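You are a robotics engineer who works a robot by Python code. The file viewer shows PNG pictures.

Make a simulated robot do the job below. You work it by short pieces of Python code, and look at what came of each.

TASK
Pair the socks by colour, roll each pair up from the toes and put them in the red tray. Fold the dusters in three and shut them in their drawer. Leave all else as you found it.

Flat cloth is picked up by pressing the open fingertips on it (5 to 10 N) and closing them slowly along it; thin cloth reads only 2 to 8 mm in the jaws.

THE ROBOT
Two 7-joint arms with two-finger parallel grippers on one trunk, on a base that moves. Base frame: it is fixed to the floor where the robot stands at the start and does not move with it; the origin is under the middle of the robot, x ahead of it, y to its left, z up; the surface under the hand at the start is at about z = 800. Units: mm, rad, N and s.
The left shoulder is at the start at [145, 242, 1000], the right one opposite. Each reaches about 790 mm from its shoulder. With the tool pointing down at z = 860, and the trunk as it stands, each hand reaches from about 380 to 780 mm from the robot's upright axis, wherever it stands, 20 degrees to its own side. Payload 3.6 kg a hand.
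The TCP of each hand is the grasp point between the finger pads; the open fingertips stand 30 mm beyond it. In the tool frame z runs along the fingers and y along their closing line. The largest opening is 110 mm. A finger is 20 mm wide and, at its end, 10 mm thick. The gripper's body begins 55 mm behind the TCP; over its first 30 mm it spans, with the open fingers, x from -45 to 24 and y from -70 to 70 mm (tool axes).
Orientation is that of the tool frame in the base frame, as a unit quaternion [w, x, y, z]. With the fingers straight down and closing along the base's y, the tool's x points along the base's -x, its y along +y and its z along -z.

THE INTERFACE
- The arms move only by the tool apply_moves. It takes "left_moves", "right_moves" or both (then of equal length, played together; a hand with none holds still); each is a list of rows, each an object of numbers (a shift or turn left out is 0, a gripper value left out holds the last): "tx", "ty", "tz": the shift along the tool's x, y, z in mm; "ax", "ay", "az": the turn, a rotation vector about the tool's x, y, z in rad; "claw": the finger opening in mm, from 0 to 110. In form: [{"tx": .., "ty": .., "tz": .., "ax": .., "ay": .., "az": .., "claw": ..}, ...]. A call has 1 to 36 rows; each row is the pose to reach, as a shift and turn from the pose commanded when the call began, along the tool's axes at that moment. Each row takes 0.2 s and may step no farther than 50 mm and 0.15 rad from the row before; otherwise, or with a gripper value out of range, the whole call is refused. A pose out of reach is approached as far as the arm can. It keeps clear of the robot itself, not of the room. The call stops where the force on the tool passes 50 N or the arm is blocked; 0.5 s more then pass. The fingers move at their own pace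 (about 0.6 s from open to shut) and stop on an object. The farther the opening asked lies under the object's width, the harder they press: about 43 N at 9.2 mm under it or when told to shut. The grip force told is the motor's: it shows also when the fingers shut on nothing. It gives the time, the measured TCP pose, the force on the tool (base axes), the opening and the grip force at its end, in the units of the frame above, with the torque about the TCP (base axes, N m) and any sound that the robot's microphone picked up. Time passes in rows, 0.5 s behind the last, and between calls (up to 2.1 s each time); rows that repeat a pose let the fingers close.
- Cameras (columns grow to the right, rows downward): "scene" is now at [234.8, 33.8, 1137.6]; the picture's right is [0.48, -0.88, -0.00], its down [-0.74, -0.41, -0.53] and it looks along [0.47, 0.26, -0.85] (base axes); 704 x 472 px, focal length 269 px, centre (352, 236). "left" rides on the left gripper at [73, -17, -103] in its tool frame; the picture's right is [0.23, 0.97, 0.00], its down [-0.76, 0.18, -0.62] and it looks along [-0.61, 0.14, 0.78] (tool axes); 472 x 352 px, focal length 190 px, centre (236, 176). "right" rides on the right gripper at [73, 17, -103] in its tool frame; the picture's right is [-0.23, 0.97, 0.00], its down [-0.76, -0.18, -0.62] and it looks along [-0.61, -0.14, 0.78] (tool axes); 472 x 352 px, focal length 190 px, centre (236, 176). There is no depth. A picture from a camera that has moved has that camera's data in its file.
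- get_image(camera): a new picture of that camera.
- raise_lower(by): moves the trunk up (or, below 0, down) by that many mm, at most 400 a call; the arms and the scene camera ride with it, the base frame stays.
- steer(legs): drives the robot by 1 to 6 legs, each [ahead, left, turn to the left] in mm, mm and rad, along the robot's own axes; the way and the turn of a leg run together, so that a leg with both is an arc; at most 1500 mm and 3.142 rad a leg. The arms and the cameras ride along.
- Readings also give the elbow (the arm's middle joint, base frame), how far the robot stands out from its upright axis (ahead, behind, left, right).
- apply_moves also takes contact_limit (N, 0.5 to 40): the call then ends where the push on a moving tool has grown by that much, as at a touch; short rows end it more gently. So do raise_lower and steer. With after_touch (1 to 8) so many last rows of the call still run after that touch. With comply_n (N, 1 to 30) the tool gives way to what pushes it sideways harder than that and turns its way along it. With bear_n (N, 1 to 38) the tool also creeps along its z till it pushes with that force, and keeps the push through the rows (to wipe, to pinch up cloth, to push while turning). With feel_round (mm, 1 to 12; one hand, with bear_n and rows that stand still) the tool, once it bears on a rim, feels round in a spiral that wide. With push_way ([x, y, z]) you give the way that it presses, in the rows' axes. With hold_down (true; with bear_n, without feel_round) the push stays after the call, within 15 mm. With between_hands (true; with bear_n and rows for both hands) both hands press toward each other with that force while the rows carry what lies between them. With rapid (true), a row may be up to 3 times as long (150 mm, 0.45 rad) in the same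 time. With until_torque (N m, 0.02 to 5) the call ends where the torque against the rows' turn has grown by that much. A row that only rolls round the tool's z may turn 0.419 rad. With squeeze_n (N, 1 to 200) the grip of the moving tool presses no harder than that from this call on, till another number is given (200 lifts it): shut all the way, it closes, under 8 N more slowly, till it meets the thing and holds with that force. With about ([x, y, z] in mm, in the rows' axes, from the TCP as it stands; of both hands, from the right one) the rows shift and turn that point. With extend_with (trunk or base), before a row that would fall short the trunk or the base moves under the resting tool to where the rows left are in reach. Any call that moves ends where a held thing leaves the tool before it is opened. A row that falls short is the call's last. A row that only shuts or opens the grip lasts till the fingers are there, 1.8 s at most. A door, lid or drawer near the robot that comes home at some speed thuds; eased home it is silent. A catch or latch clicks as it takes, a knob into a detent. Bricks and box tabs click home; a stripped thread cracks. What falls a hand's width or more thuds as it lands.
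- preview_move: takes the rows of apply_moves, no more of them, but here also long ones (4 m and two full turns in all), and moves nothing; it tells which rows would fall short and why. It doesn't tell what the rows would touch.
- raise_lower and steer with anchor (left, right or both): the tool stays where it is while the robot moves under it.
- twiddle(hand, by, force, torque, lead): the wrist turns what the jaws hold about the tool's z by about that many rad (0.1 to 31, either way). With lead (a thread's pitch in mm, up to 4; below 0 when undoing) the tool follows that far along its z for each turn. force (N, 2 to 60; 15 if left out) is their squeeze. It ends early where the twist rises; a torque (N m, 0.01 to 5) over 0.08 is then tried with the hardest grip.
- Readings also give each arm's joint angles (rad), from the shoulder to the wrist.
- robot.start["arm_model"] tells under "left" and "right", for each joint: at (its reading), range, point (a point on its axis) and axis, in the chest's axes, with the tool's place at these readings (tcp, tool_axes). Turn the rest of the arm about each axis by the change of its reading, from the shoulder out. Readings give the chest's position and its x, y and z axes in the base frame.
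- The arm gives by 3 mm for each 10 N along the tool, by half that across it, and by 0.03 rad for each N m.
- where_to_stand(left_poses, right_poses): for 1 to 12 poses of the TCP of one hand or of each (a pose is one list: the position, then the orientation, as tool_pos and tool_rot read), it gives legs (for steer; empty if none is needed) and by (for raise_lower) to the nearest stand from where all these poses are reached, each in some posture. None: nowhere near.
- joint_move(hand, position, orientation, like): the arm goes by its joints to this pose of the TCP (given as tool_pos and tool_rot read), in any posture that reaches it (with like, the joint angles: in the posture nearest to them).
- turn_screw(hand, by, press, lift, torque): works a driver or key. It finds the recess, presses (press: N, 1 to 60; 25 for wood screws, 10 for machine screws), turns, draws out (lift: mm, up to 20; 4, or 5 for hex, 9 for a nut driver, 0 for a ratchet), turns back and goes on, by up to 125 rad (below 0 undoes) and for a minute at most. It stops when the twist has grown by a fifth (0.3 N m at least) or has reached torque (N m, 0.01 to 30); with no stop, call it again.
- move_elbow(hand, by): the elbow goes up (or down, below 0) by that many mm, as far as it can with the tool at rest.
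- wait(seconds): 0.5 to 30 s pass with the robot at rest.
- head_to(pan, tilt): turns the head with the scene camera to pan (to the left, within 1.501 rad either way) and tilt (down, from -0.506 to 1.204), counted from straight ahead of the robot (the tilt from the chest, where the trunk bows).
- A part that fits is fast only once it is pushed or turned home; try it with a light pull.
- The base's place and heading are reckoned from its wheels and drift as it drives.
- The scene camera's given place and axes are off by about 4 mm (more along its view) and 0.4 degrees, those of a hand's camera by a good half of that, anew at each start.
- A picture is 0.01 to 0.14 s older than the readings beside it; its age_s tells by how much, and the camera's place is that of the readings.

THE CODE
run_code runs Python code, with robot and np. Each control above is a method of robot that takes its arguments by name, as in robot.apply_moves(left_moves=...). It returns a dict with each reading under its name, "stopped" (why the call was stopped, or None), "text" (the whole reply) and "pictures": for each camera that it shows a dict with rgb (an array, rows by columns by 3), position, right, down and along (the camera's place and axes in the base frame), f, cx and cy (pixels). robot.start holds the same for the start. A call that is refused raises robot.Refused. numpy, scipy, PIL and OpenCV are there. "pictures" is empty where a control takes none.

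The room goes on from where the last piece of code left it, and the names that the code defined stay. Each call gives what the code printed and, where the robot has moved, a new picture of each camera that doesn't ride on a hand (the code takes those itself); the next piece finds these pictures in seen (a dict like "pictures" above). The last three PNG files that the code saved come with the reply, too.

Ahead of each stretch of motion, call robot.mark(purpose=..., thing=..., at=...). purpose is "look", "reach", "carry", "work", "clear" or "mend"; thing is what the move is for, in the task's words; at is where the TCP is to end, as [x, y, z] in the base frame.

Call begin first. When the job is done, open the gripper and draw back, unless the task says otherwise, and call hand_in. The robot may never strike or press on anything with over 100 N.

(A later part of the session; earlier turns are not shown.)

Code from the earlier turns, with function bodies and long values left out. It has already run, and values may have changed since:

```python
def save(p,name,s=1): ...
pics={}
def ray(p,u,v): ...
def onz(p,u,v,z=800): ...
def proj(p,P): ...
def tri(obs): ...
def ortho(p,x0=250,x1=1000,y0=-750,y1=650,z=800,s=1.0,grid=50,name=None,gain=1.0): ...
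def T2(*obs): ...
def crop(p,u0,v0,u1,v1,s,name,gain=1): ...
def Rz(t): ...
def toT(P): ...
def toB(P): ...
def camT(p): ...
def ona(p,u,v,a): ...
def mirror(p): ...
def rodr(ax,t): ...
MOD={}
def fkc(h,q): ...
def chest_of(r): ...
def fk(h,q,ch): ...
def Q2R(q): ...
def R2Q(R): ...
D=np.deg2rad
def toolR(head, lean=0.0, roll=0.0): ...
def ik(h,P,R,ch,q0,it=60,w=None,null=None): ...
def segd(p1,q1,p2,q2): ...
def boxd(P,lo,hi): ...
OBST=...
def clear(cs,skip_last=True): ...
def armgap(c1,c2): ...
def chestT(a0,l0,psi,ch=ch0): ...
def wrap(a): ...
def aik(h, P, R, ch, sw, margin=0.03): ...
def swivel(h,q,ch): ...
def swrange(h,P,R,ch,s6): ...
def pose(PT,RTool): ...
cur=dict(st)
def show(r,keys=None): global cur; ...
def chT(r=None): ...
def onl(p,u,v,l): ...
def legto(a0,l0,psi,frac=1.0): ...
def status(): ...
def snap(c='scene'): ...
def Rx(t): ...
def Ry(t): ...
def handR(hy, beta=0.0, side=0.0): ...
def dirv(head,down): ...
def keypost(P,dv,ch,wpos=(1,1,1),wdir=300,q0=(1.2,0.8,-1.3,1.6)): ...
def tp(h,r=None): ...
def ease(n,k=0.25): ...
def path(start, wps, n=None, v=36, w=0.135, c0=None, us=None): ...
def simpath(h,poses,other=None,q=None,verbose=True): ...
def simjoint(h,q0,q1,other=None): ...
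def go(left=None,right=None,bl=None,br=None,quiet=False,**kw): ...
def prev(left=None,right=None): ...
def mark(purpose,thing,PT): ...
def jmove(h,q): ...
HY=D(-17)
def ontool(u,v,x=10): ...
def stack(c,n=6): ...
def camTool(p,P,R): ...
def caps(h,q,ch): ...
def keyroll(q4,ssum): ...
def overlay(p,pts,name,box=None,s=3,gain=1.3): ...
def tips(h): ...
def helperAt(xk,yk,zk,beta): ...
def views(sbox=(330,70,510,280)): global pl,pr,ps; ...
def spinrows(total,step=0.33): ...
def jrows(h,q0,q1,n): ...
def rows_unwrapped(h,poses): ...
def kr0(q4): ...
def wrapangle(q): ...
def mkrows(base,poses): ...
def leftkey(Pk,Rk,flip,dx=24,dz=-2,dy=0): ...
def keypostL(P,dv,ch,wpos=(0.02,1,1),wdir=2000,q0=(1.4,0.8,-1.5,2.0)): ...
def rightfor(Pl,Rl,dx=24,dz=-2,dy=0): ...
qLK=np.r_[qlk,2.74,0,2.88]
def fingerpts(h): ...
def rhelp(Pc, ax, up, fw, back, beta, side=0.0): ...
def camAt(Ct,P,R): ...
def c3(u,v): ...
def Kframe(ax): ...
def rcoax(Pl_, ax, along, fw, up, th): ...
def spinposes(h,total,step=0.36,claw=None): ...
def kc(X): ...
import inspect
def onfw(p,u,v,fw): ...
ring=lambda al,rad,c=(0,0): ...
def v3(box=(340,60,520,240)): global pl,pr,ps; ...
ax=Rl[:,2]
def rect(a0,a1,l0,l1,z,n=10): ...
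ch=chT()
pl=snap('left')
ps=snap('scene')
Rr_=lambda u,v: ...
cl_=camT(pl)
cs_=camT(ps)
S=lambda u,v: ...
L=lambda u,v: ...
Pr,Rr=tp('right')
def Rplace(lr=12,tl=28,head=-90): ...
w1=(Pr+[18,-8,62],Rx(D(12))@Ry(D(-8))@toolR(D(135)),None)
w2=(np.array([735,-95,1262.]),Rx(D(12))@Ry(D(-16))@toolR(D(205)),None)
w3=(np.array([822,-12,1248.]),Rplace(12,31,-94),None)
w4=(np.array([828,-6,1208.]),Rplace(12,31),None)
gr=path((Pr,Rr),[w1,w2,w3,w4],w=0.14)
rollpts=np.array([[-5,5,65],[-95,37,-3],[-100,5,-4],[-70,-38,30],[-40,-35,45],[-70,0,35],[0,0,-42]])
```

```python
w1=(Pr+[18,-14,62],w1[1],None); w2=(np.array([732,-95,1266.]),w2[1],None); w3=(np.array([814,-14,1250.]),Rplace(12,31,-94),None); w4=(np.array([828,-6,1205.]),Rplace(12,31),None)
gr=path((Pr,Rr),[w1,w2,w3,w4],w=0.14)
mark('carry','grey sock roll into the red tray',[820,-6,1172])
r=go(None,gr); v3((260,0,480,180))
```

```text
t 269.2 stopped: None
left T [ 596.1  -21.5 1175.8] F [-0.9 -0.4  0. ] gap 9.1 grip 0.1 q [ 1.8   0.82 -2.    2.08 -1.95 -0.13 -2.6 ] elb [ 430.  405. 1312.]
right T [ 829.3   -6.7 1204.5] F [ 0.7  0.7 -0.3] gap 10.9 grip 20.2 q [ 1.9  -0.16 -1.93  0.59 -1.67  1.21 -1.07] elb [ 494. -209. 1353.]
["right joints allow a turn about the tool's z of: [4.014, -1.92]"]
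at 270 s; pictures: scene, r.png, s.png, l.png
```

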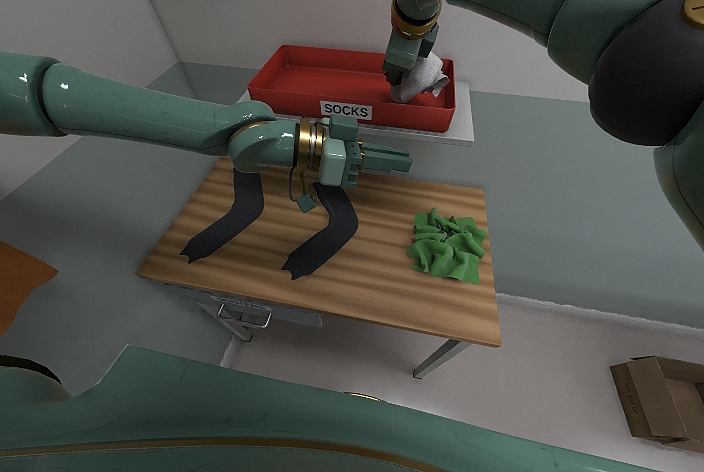

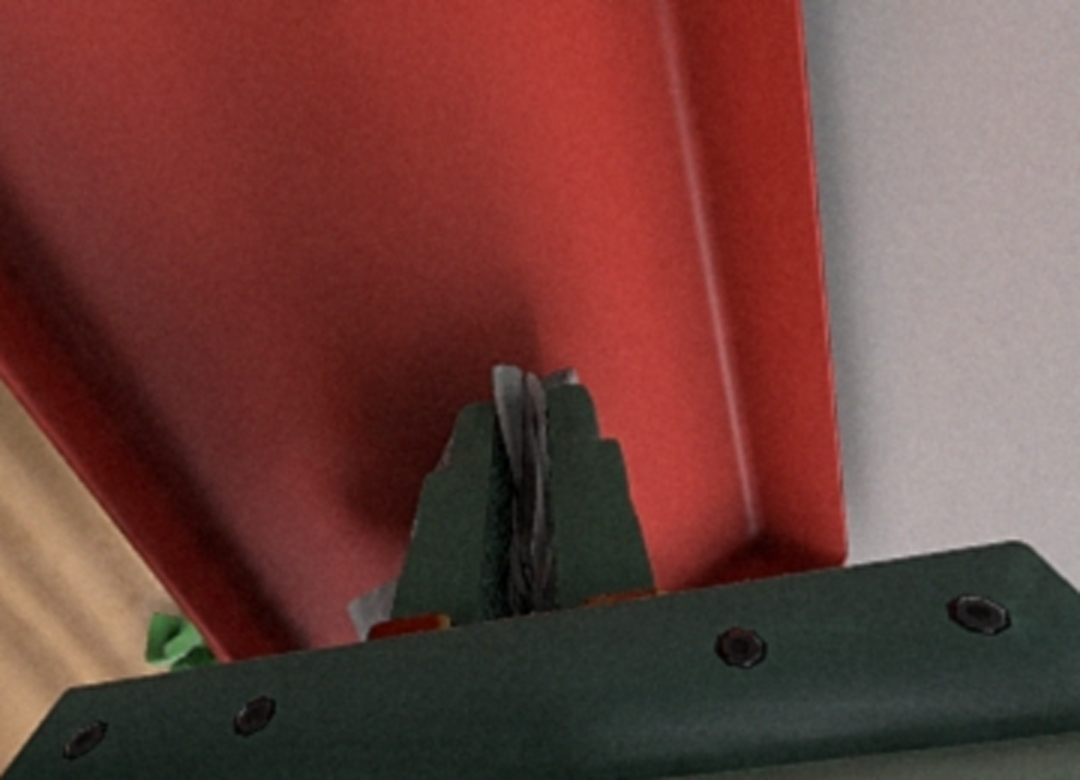

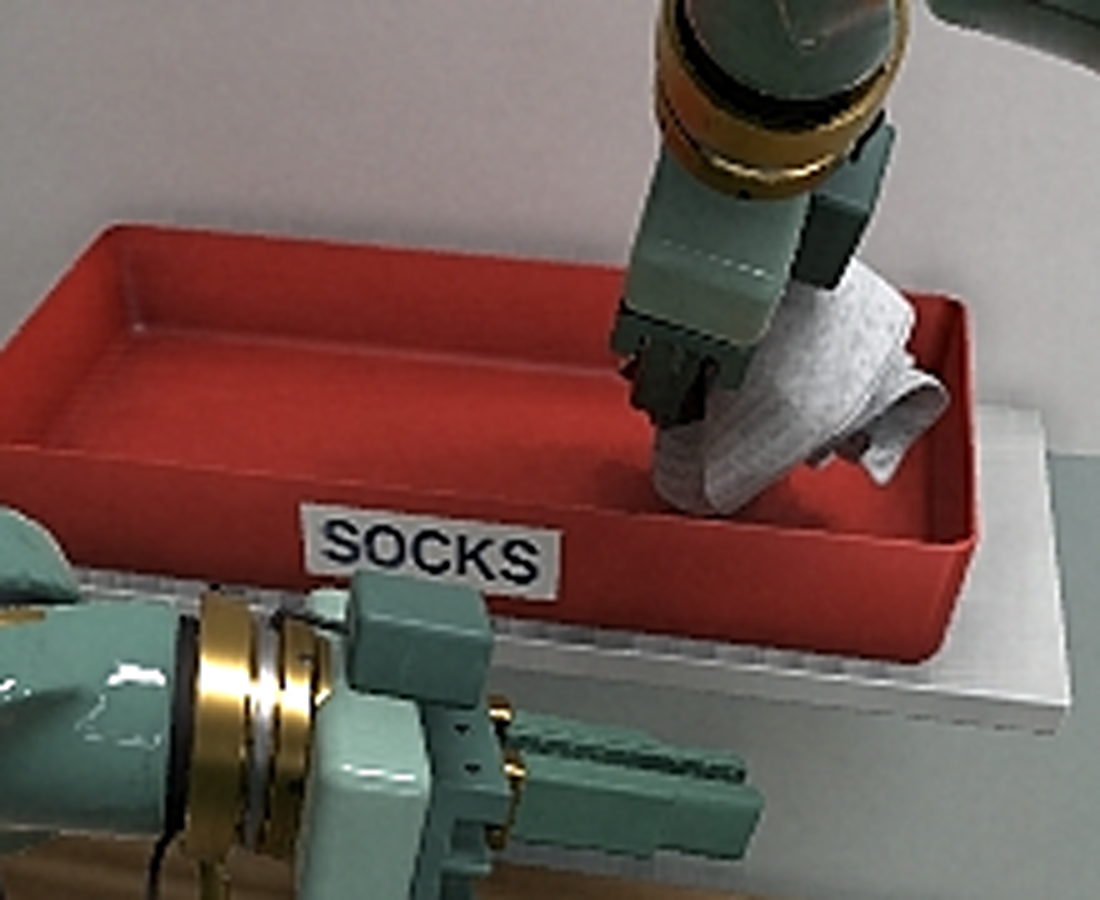

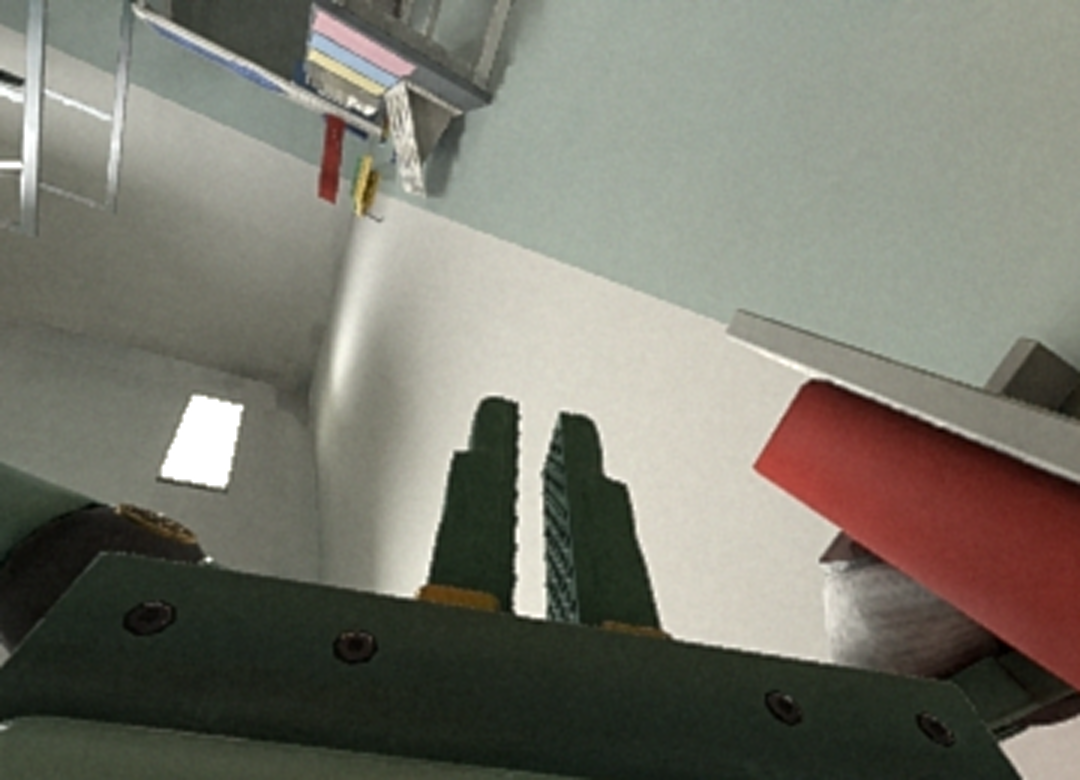

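```python
Pr,Rr=tp('right')
Pe=np.array([826,-4,1172.]); Re=Rplace(12,35)
gr=path((Pr,Rr),[(Pe,Re,None)],n=6)
r=go(None,gr,contact_limit=5); v3((260,0,480,180))
```

```text
t 271.7 stopped: None
left T [ 596.   -21.6 1175.8] F [-1.  -0.5  0.1] gap 9.1 grip 0.0 q [ 1.8   0.82 -2.    2.08 -1.95 -0.13 -2.6 ] elb [ 430.  405. 1312.]
right T [ 825.7   -3.7 1171.9] F [ 0.5  0.6 -0.1] gap 10.9 grip 19.5 q [ 1.88 -0.11 -1.98  0.78 -1.76  1.07 -0.83] elb [ 500. -226. 1348.]
["right joints allow a turn about the tool's z of: [3.84, -2.094]"]
at 272 s; pictures: scene, r.png, s.png, l.png
```

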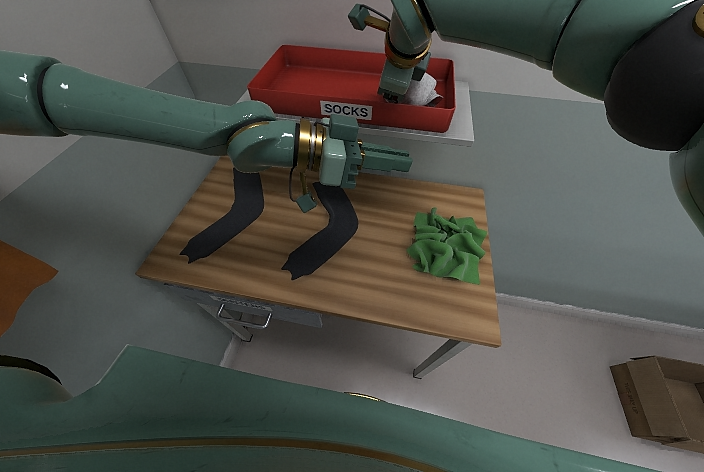

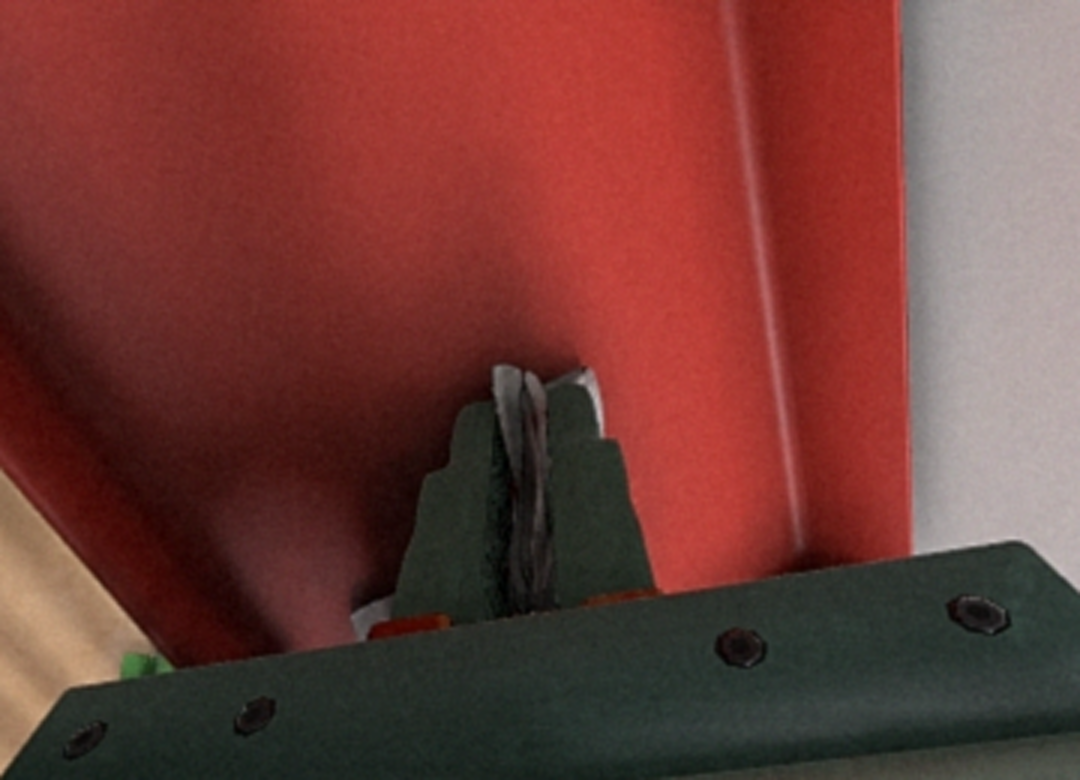

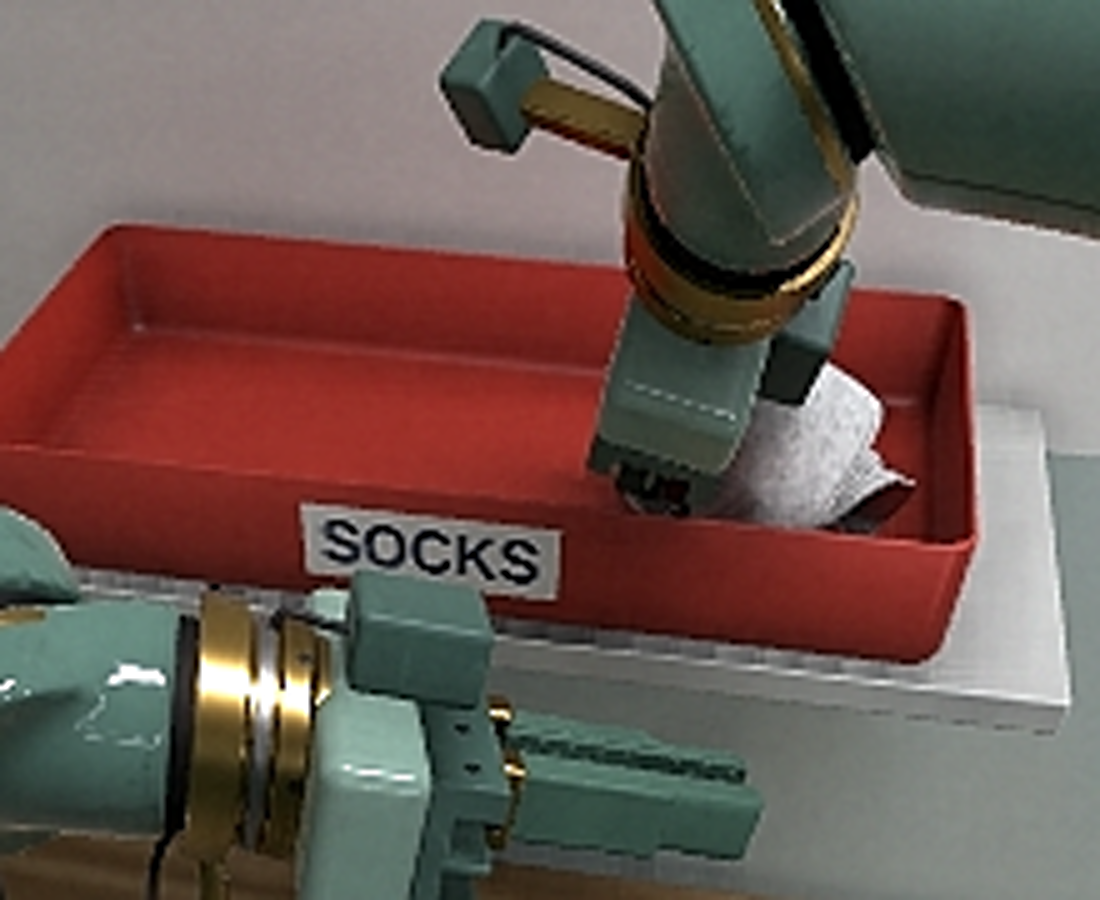

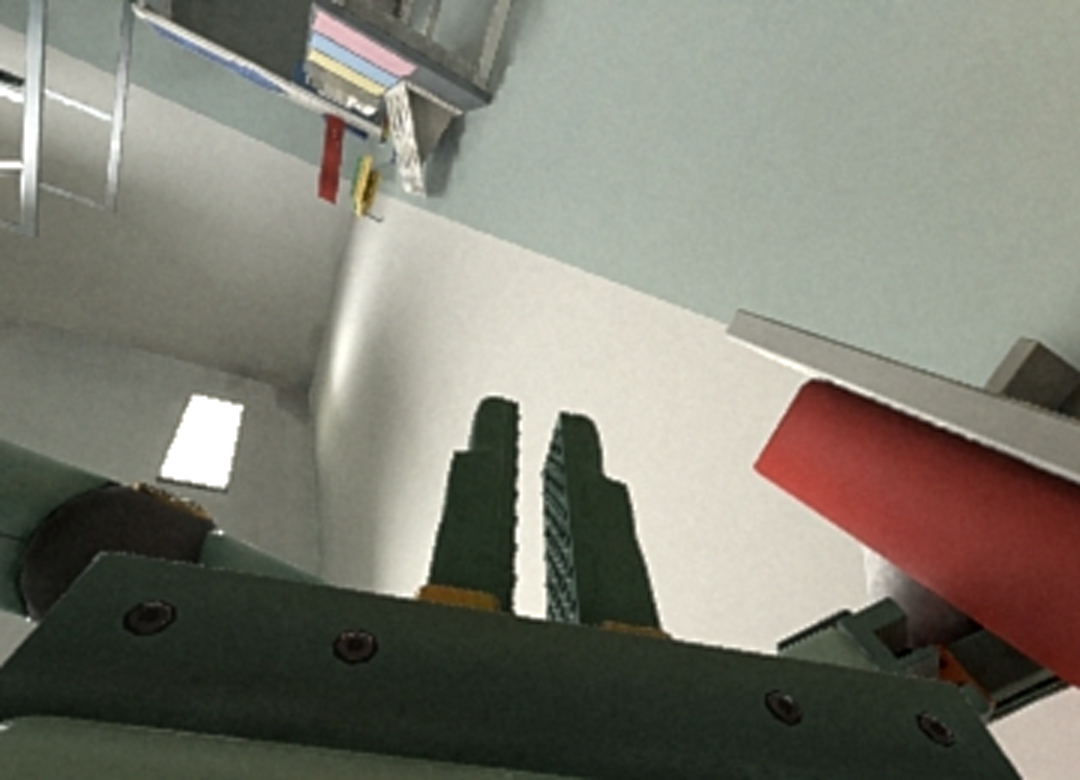

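```python
import linecache
Pr,Rr=tp('right')
P1=Pr+Rr@[2,6,-1]; P2=Pr+Rr@[24,8,-14]
gr=[(Pr+Rr@[0,3,0],Rr,22),(P1,Rr,32)]+path((P1,Rr),[(P2,Rr,34),(np.array([785,18,1235.]),Rplace(14,32),40),(np.array([715,-60,1300.]),Rplace(22,22,-110),50)],c0=32,v=26)
for P,R,c in gr: print(P.round(),(P+R@[0,-c/2-10,30]).round())
simpath('right',gr)
if 'every row' in prev(None,gr):
    mark('clear','grey sock roll',gr[-1][0])
    r=go(None,gr); v3((330,20,490,150))
```

```text
[ 828.   -4. 1174.] [ 828.    3. 1138.]
[ 830.   -3. 1176.] [ 826.    5. 1138.]
[ 829.    5. 1181.] [ 824.   13. 1142.]
[ 825.   16. 1191.] [ 820.   24. 1152.]
[ 813.   17. 1208.] [ 806.   26. 1168.]
[ 795.   18. 1225.] [ 787.   27. 1185.]
[ 780.   18. 1240.] [ 769.   29. 1200.]
[ 766.   12. 1254.] [ 753.   26. 1215.]
[ 752.    0. 1267.] [ 738.   17. 1229.]
[ 739.  -16. 1279.] [ 723.    4. 1243.]
[ 727.  -36. 1290.] [ 709.  -13. 1255.]
[ 719.  -52. 1297.] [ 700.  -27. 1263.]
[ 715.  -60. 1300.] [ 696.  -34. 1267.]
sim right 13 rows err 0.0 gap 71 {'shelf': 17, 'tray': -14} qend [ 2.17  0.3  -1.81  1.35 -1.58  1.3  -0.48]
preview: every row is in reach
t 275.5 stopped: None
left T [ 595.9  -21.6 1175.8] F [-0.3 -0.4  0. ] gap 9.1 grip 0.1 q [ 1.8   0.82 -2.    2.08 -1.95 -0.13 -2.6 ] elb [ 430.  405. 1312.]
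right T [ 713.8  -60.1 1300.1] F [ 0.3  1.1 -0.4] gap 51.0 grip 0.1 q [ 2.18  0.31 -1.82  1.36 -1.56  1.28 -0.47] elb [ 465. -355. 1438.]
["right joints allow a turn about the tool's z of: [3.491, -2.443]"]
at 275 s; pictures: scene, r.png, s.png, l.png
```

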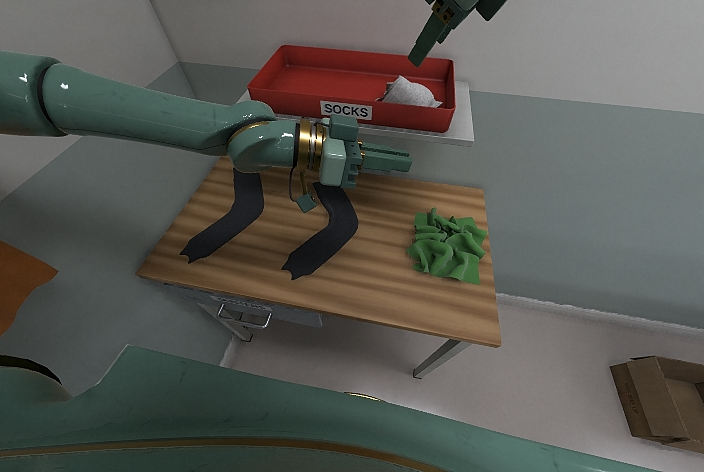

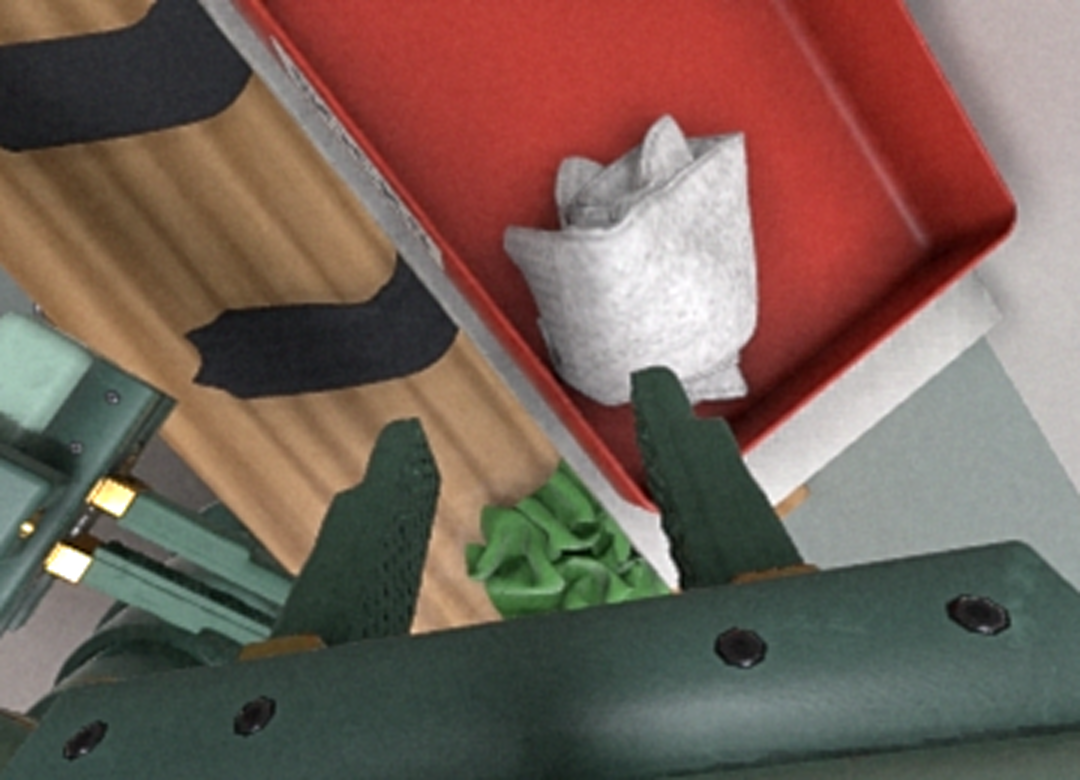

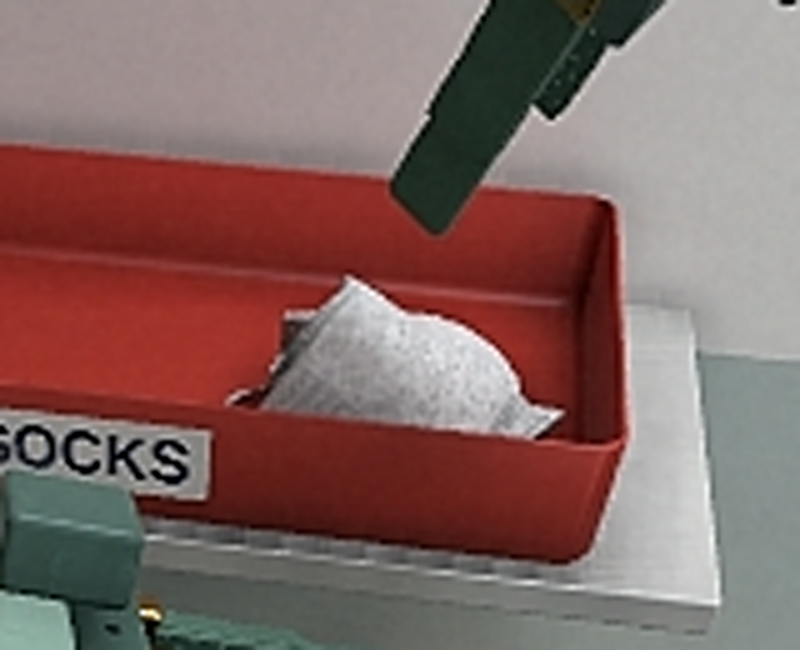

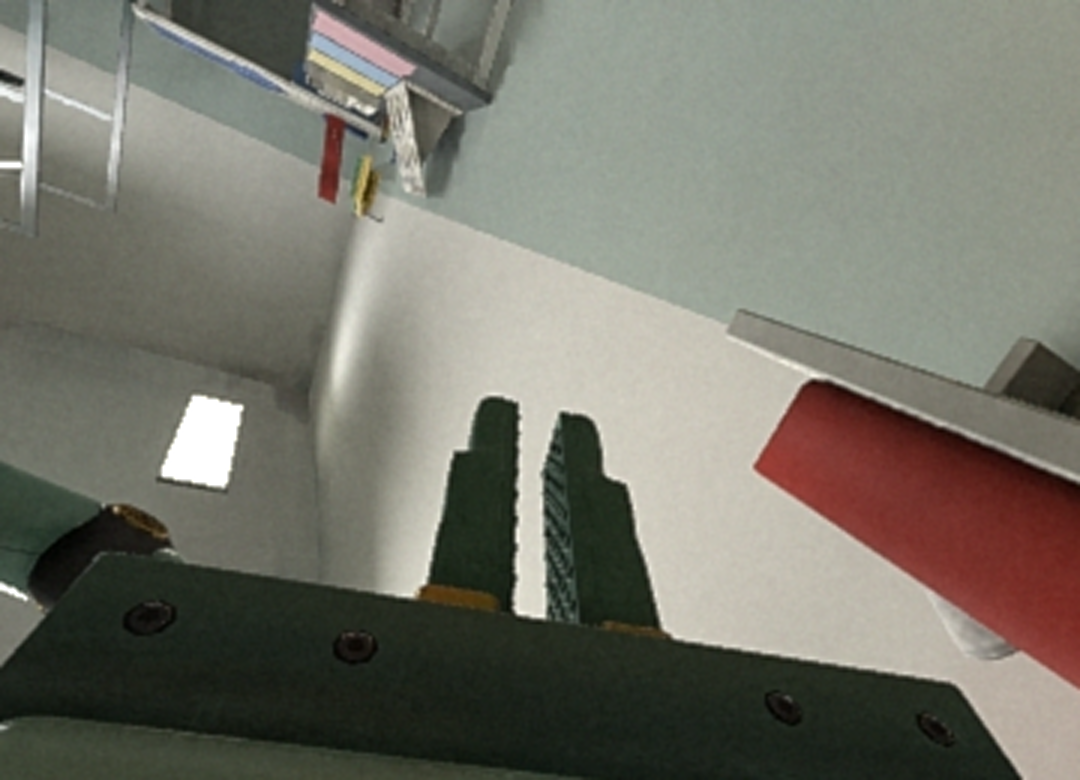

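```python
pr=stack('right',4); overlay(pr,[],'r.png',(210,25,330,145),8,0.95)
pics['greyroll']=pr
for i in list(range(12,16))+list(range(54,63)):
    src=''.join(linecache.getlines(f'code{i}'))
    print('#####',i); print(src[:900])
```

```text
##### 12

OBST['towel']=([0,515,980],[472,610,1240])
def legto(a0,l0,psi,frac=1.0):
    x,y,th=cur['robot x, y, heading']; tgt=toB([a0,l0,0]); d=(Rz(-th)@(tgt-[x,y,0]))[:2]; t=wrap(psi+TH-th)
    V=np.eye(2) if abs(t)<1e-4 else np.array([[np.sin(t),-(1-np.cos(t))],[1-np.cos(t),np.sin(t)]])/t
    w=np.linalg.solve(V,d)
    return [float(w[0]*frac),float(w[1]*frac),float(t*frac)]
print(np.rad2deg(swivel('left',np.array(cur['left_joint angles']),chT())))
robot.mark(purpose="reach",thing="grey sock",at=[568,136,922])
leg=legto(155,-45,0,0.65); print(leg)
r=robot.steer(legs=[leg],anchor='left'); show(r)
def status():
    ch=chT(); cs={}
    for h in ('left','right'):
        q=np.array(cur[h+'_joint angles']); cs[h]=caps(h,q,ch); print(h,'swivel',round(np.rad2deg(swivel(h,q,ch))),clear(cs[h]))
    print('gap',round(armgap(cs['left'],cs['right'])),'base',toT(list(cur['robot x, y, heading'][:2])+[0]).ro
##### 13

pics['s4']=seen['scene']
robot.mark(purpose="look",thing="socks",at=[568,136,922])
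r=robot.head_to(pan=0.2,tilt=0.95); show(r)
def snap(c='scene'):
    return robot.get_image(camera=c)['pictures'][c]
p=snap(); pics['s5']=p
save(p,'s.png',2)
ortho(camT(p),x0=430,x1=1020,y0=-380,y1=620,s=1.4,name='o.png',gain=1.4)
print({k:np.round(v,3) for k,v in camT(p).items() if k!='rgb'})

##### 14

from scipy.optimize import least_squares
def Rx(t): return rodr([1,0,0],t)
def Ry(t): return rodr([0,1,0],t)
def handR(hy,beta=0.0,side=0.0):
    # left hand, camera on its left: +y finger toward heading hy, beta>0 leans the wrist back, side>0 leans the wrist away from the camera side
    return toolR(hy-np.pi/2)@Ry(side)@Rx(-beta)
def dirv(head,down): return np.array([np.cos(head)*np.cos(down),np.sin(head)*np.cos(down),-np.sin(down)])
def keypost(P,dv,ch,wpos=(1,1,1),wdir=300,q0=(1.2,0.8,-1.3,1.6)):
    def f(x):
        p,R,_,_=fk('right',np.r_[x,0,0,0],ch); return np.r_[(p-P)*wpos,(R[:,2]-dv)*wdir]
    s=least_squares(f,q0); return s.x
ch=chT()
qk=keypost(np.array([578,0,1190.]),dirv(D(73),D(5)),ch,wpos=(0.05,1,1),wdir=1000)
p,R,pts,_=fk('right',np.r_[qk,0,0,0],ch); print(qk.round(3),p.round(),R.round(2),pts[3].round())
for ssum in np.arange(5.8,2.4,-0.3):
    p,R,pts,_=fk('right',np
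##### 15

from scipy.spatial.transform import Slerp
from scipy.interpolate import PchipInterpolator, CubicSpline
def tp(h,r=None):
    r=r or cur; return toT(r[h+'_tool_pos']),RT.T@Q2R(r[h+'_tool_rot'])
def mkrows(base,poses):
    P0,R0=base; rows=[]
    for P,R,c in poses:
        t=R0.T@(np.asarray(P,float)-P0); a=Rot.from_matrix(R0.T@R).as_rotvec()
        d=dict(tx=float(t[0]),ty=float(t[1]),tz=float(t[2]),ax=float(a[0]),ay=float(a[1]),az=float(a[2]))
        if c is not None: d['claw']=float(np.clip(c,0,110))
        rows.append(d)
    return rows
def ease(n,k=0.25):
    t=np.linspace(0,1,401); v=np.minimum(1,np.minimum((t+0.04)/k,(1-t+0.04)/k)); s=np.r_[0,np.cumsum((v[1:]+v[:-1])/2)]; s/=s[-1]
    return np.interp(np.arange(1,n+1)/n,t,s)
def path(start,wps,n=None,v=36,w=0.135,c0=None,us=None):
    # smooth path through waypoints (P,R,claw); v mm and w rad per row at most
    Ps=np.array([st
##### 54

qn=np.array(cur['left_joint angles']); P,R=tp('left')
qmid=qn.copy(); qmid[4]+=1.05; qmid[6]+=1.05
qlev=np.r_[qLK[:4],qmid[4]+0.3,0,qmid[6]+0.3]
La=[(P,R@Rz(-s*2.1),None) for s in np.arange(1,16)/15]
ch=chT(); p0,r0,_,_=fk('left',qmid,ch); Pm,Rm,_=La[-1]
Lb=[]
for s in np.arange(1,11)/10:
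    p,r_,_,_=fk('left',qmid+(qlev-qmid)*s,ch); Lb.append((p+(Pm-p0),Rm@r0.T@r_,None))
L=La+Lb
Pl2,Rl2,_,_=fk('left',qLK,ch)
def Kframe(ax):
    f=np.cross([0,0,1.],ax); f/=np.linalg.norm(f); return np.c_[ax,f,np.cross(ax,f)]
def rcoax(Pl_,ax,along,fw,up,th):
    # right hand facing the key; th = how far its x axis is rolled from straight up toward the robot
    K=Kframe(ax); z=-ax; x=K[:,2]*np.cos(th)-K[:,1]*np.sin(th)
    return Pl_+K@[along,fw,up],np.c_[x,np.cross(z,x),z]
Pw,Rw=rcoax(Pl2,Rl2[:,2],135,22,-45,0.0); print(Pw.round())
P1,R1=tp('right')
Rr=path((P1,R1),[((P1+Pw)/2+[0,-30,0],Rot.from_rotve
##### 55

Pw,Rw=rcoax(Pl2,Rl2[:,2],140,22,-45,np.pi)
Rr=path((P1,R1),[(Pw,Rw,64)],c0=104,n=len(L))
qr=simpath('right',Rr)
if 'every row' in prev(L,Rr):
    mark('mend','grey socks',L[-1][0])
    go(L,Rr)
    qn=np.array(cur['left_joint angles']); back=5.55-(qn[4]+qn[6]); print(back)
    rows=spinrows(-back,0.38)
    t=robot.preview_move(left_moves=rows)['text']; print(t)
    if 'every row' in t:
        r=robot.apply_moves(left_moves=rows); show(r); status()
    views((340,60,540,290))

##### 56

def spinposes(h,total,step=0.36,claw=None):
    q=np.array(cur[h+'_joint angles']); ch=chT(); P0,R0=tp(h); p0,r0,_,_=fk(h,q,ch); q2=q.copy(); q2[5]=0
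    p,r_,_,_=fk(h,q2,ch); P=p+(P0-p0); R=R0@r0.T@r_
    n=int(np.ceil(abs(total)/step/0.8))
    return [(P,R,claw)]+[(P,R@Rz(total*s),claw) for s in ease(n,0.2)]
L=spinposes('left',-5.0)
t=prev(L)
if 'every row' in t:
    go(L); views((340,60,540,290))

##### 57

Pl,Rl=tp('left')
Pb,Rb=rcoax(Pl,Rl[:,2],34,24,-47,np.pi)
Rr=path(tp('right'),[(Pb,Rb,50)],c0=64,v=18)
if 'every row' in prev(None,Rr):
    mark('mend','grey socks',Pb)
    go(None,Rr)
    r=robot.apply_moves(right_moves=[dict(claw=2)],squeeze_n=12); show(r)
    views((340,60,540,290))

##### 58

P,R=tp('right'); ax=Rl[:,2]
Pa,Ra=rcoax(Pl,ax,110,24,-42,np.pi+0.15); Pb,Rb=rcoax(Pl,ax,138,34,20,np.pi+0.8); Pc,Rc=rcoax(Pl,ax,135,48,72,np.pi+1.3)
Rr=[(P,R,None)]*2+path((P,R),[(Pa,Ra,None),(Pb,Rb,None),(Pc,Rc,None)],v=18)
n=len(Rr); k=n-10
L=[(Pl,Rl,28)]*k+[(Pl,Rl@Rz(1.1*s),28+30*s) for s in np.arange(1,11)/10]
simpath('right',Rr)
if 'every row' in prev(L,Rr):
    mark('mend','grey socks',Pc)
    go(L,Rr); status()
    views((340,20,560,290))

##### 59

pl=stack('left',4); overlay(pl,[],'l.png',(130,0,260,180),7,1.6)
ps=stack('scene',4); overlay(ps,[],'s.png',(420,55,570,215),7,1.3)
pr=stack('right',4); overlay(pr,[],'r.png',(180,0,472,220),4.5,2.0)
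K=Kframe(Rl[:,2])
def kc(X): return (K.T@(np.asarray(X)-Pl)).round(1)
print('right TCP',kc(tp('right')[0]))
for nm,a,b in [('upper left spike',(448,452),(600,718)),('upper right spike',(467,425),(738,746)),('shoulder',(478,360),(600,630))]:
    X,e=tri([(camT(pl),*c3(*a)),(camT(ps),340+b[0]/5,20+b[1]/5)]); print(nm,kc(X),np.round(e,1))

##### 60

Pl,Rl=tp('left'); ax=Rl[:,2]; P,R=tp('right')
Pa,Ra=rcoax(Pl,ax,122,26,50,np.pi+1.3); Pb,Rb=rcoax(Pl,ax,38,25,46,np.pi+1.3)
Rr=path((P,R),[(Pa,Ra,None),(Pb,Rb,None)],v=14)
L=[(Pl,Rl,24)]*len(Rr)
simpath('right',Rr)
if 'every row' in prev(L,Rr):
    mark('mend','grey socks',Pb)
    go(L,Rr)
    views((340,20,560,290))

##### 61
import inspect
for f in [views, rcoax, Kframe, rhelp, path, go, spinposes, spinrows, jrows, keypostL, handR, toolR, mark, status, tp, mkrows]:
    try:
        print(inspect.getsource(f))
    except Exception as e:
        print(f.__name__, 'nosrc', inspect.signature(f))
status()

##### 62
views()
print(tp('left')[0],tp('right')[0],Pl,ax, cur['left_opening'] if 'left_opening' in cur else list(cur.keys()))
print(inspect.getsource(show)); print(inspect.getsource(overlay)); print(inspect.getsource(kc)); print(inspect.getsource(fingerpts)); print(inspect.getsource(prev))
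at 275 s; pictures: r.png
```

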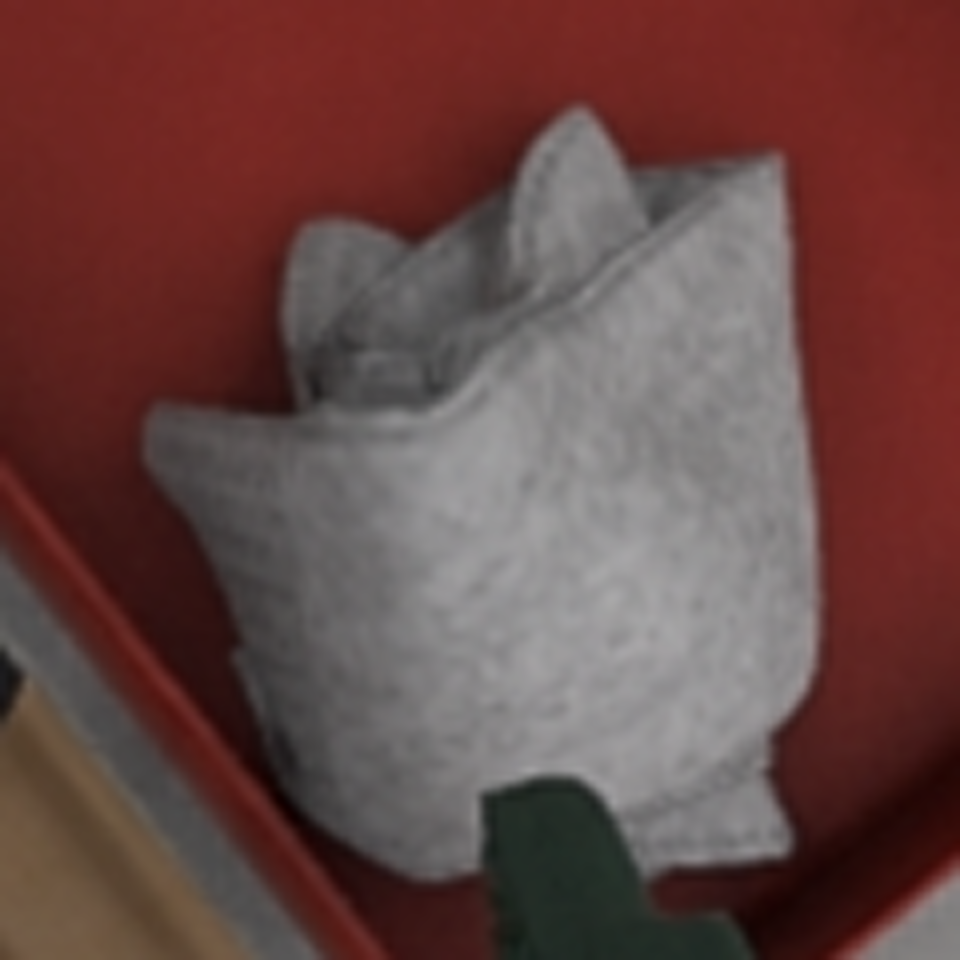

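```python
ps=stack('scene',3)
ortho(camT(ps),x0=480,x1=960,y0=40,y1=600,z=804,s=2,grid=20,name='o.png',gain=1.8)
ortho(camT(pics['s5']),x0=480,x1=960,y0=-120,y1=600,z=804,s=1.6,grid=20,name='o2.png',gain=1.6)
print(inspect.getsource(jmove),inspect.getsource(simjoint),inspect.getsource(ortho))
```

```text
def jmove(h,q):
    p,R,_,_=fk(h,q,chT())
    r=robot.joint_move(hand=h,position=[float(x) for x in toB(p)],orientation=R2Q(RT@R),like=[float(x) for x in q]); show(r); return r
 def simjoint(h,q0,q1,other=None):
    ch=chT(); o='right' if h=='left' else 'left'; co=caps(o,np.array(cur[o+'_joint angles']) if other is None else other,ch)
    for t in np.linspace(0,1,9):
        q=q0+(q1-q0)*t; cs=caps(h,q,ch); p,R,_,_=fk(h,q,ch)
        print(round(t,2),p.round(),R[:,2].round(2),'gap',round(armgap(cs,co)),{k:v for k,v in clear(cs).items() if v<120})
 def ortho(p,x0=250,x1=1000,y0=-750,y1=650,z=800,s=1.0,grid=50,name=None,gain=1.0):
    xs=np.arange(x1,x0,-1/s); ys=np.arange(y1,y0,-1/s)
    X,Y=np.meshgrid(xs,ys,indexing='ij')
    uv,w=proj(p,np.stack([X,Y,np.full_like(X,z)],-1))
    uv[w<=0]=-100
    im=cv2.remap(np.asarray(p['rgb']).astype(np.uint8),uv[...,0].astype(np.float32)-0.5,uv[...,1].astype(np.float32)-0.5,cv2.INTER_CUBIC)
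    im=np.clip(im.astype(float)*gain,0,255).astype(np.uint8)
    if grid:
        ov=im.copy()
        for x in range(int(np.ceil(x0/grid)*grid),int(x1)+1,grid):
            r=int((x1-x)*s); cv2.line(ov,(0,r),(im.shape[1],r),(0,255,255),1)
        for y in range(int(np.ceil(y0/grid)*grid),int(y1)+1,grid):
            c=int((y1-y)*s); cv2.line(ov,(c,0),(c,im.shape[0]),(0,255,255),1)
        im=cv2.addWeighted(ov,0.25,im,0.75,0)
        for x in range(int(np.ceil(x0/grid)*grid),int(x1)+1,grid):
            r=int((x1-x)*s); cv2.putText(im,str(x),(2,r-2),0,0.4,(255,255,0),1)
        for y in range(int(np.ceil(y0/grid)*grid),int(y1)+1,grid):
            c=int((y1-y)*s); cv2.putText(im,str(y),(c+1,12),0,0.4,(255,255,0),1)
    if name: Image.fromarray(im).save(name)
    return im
at 275 s; pictures: o.png, o2.png
```

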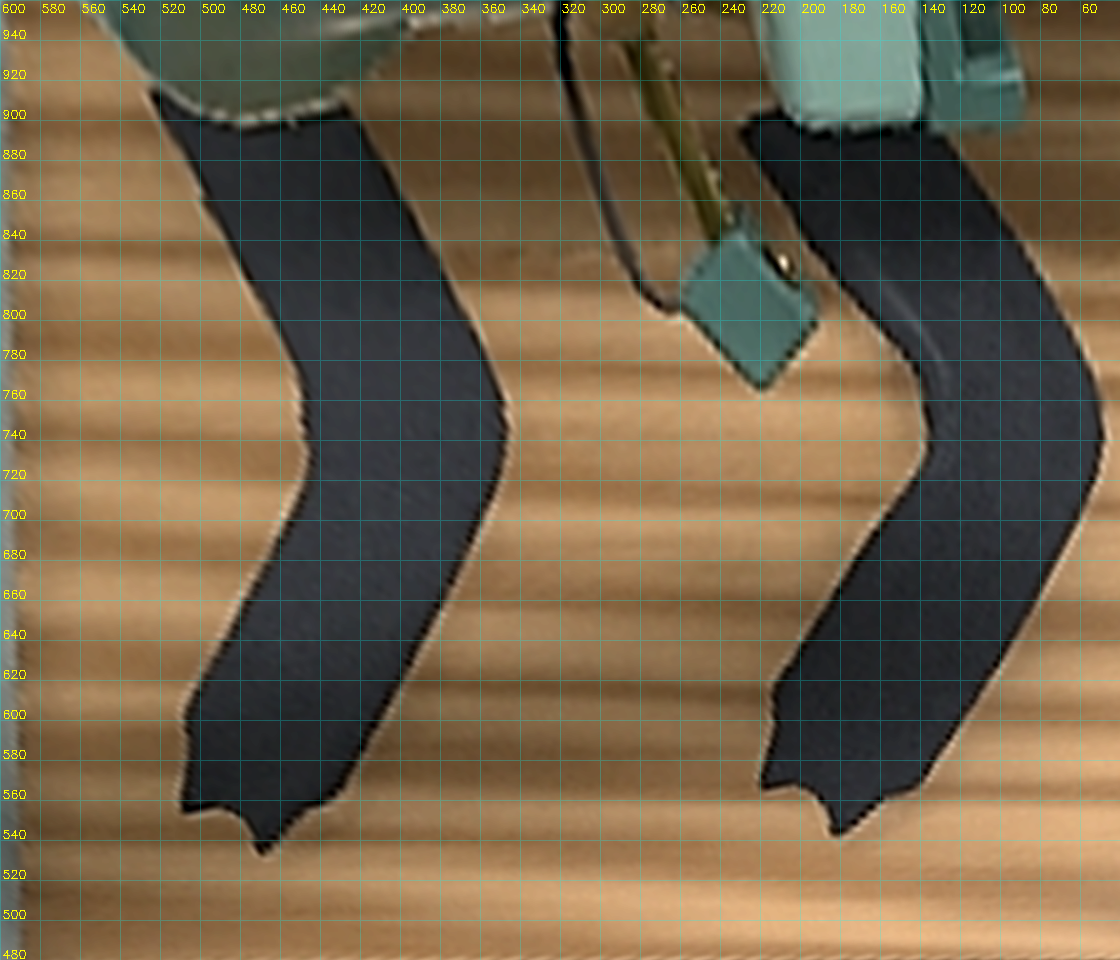

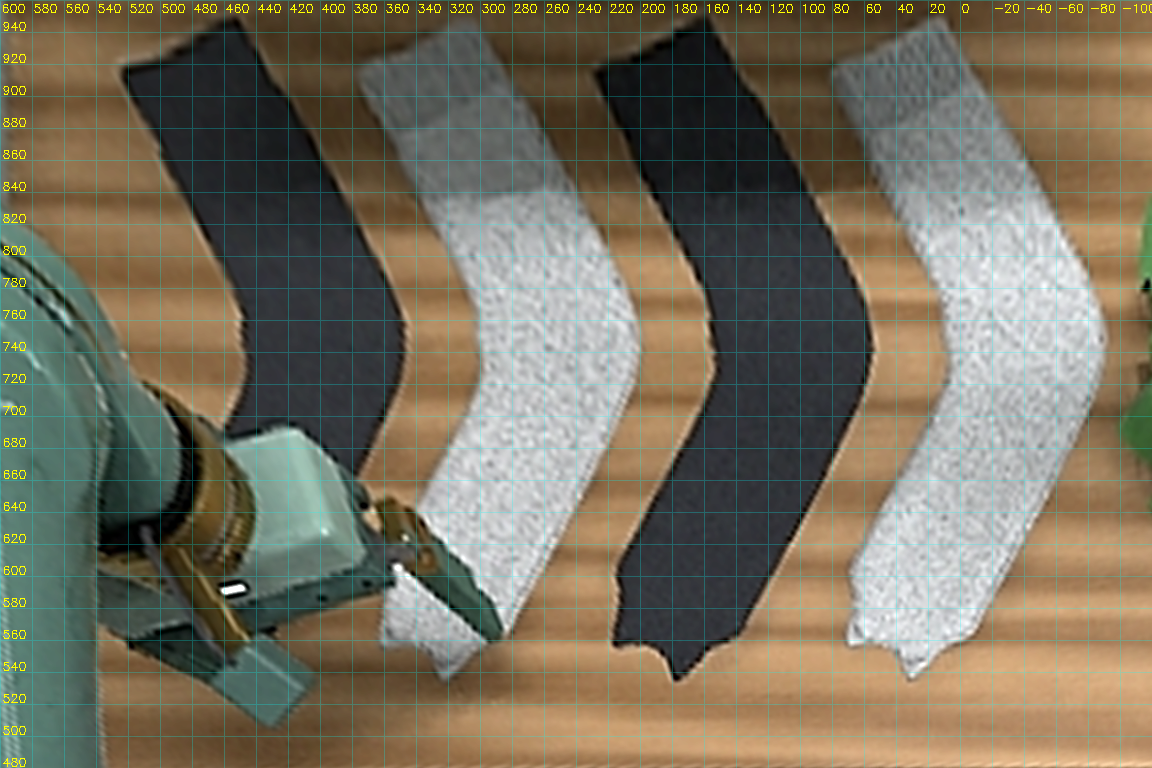

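```python
ch=chT(); qn=np.array(cur['left_joint angles']); print(qn)
for side in (0,6):
  for sw in (20,40,60,80,100):
    for q in aik('left',np.array([582,469,835.]),handR(HY,0,D(side)),ch,D(sw)):
        if q[0]>-0.5 and abs(q[1])<1.7: print(side,sw,q.round(2),fk('left',q,ch)[2][3].round(),{k:v for k,v in clear(caps('left',q,ch)).items() if v<120})
print('hang pose')
for sw in (0,20,40):
    for q in aik('left',np.array([612,45,1225.]),handR(HY,D(25)),ch,D(sw)):
        if q[0]>-0.5 and abs(q[1])<1.7: print(sw,q.round(2))
print(qLK)
```

```text
[ 1.799  0.815 -2.     2.079 -1.953 -0.131 -2.601]
0 20 [ 1.07  1.07 -1.6   1.12 -1.9   1.13  1.03] [ 344.  455. 1190.] {'wallL': 27, 'table': 88, 'towel': -3}
0 20 [ 1.07  1.07 -1.6   1.12  1.85 -1.13 -1.49] [ 344.  455. 1190.] {'wallL': 27, 'table': 88, 'towel': -3}
0 40 [ 1.4   1.01 -2.19  1.12 -1.52  0.9   1.07] [ 374.  448. 1225.] {'wallL': 27, 'table': 88, 'towel': 2}
0 40 [ 1.4   1.01 -2.19  1.12  2.1  -0.9  -1.6 ] [ 374.  448. 1225.] {'wallL': 27, 'table': 88, 'towel': 3}
6 20 [ 1.07  1.08 -1.62  1.21 -2.07  1.11  1.21] [ 341.  458. 1192.] {'wallL': 39, 'table': 88, 'towel': -5}
6 20 [ 1.07  1.08 -1.62  1.21  1.67 -1.11 -1.33] [ 341.  458. 1192.] {'wallL': 39, 'table': 88, 'towel': -5}
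6 40 [ 1.43  1.02 -2.23  1.21 -1.72  0.86  1.3 ] [ 373.  449. 1230.] {'wallL': 39, 'table': 88, 'towel': 4}
6 40 [ 1.43  1.02 -2.23  1.21  1.87 -0.86 -1.39] [ 373.  449. 1230.] {'wallL': 39, 'table': 88, 'towel': 4}
hang pose
0 [ 1.85  0.59 -1.45  1.98 -2.29  1.85  2.09]
0 [ 1.85  0.59 -1.45  1.98  2.02 -1.85  0.12]
20 [ 2.19  0.57 -1.84  1.98 -1.95  1.45  2.28]
20 [ 2.19  0.57 -1.84  1.98  2.03 -1.45 -0.03]
40 [ 2.48  0.44 -2.19  1.98 -1.62  1.08  2.35]
40 [ 2.48  0.44 -2.19  1.98  2.1  -1.08 -0.2 ]
[ 1.31349731  0.81023569 -1.47235209  2.13191312  2.74        0.
  2.88      ]
at 275 s; pictures: none, as the robot has not moved
```

```python
print(cur['stands out'],cur['trunk travel left (down, up)'])
c0_,C0_=chT()
for da,dl,dz in [(0,0,70),(70,0,100),(70,0,130),(70,-15,120),(50,0,110)]:
    ch2=(c0_+[da,dl,dz],C0_); print('---',da,dl,dz)
    for sw in (15,35,50):
        for q in aik('left',np.array([582,469,833.]),handR(HY),ch2,D(sw)):
            if q[5]<0 and q[0]>-0.5 and abs(q[1])<1.7: print(' D1',sw,q.round(2),fk('left',q,ch2)[2][3].round(),{k:v for k,v in clear(caps('left',q,ch2)).items() if v<100})
    for q in aik('left',np.array([608,171,833.]),handR(HY),ch2,D(20)):
        if q[5]<0 and q[0]>-0.5 and abs(q[1])<1.7: print(' D3',q.round(2))
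    for q in aik('right',np.array([826,105,1172.]),Rplace(12,35),ch2,D(30))+aik('right',np.array([815,100,1250.]),Rplace(12,31),ch2,D(30)):
        if q[5]>0 and q[0]>-0.5 and abs(q[1])<1.7: print(' tray',q.round(2))
```

```text
[610.0, 300.0, 520.0, 380.0] [-402.0, 361.0]
--- 0 0 70
 D1 15 [ 0.86  0.86 -1.4   0.77  1.82 -1.06 -1.7 ] [ 361.  414. 1201.] {'wallL': 27, 'table': 86, 'towel': 17}
 D1 35 [ 1.05  0.85 -1.87  0.77  2.1  -0.9  -1.77] [ 381.  413. 1223.] {'wallL': 27, 'table': 86, 'towel': 19}
 D1 50 [ 1.18  0.81 -2.21  0.77  2.36 -0.79 -1.87] [ 397.  406. 1237.] {'wallL': 27, 'table': 86, 'towel': 24}
 D3 [ 1.19  0.47 -2.01  1.19  1.63 -0.98 -0.72]
--- 70 0 100
 D1 15 [ 0.57  0.98 -1.17  1.01  1.61 -0.98 -1.61] [ 372.  440. 1220.] {'wallL': 27, 'table': 86, 'towel': 6}
 D1 35 [ 0.87  1.   -1.72  1.01  1.84 -0.77 -1.65] [ 402.  443. 1248.] {'wallL': 27, 'table': 86, 'towel': 6}
 D1 50 [ 1.07  0.96 -2.12  1.01  2.06 -0.62 -1.74] [ 427.  437. 1266.] {'wallL': 27, 'table': 86, 'towel': 12}
 D3 [ 1.11  0.55 -2.05  1.39  1.37 -0.93 -0.49]
 tray [ 1.73 -0.36 -2.07  0.76 -1.95  1.   -0.45]
 tray [ 1.89 -0.3  -1.97  0.84 -1.83  1.15 -0.61]
--- 70 0 130
 D1 15 [ 0.58  0.87 -1.19  0.82  1.65 -0.92 -1.74] [ 385.  418. 1229.] {'wallL': 27, 'table': 86, 'towel': 17}
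 D1 35 [ 0.79  0.89 -1.68  0.82  1.92 -0.75 -1.78] [ 409.  421. 1250.] {'wallL': 27, 'table': 86, 'towel': 19}
 D1 50 [ 0.94  0.86 -2.03  0.82  2.17 -0.63 -1.87] [ 430.  416. 1263.] {'wallL': 27, 'table': 86, 'towel': 25}
 D3 [ 1.04  0.49 -2.04  1.25  1.37 -0.86 -0.57]
 tray [ 1.84 -0.31 -2.    0.84 -1.85  1.1  -0.56]
--- 70 -15 120
 D1 15 [ 0.59  0.9  -1.17  0.82  1.68 -0.95 -1.77] [ 383.  408. 1224.] {'wallL': 27, 'table': 86, 'towel': 21}
 D1 35 [ 0.8   0.92 -1.66  0.82  1.95 -0.78 -1.83] [ 407.  411. 1246.] {'wallL': 27, 'table': 86, 'towel': 23}
 D1 50 [ 0.95  0.89 -2.02  0.82  2.21 -0.65 -1.92] [ 427.  407. 1259.] {'wallL': 27, 'table': 86, 'towel': 29}
 D3 [ 1.05  0.55 -2.01  1.3   1.37 -0.89 -0.58]
 tray [ 1.83 -0.37 -2.    0.74 -1.82  1.13 -0.63]
--- 50 0 110
 D1 15 [ 0.66  0.89 -1.25  0.85  1.69 -0.97 -1.7 ] [ 376.  421. 1221.] {'wallL': 27, 'table': 86, 'towel': 15}
 D1 35 [ 0.88  0.9  -1.74  0.85  1.96 -0.79 -1.76] [ 400.  423. 1243.] {'wallL': 27, 'table': 86, 'towel': 17}
 D1 50 [ 1.03  0.86 -2.1   0.85  2.21 -0.67 -1.85] [ 421.  417. 1258.] {'wallL': 27, 'table': 86, 'towel': 22}
 D3 [ 1.09  0.5  -2.03  1.25  1.44 -0.9  -0.6 ]
 tray [ 1.83 -0.37 -2.    0.65 -1.76  1.14 -0.74]
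at 275 s; pictures: none, as the robot has not moved
```

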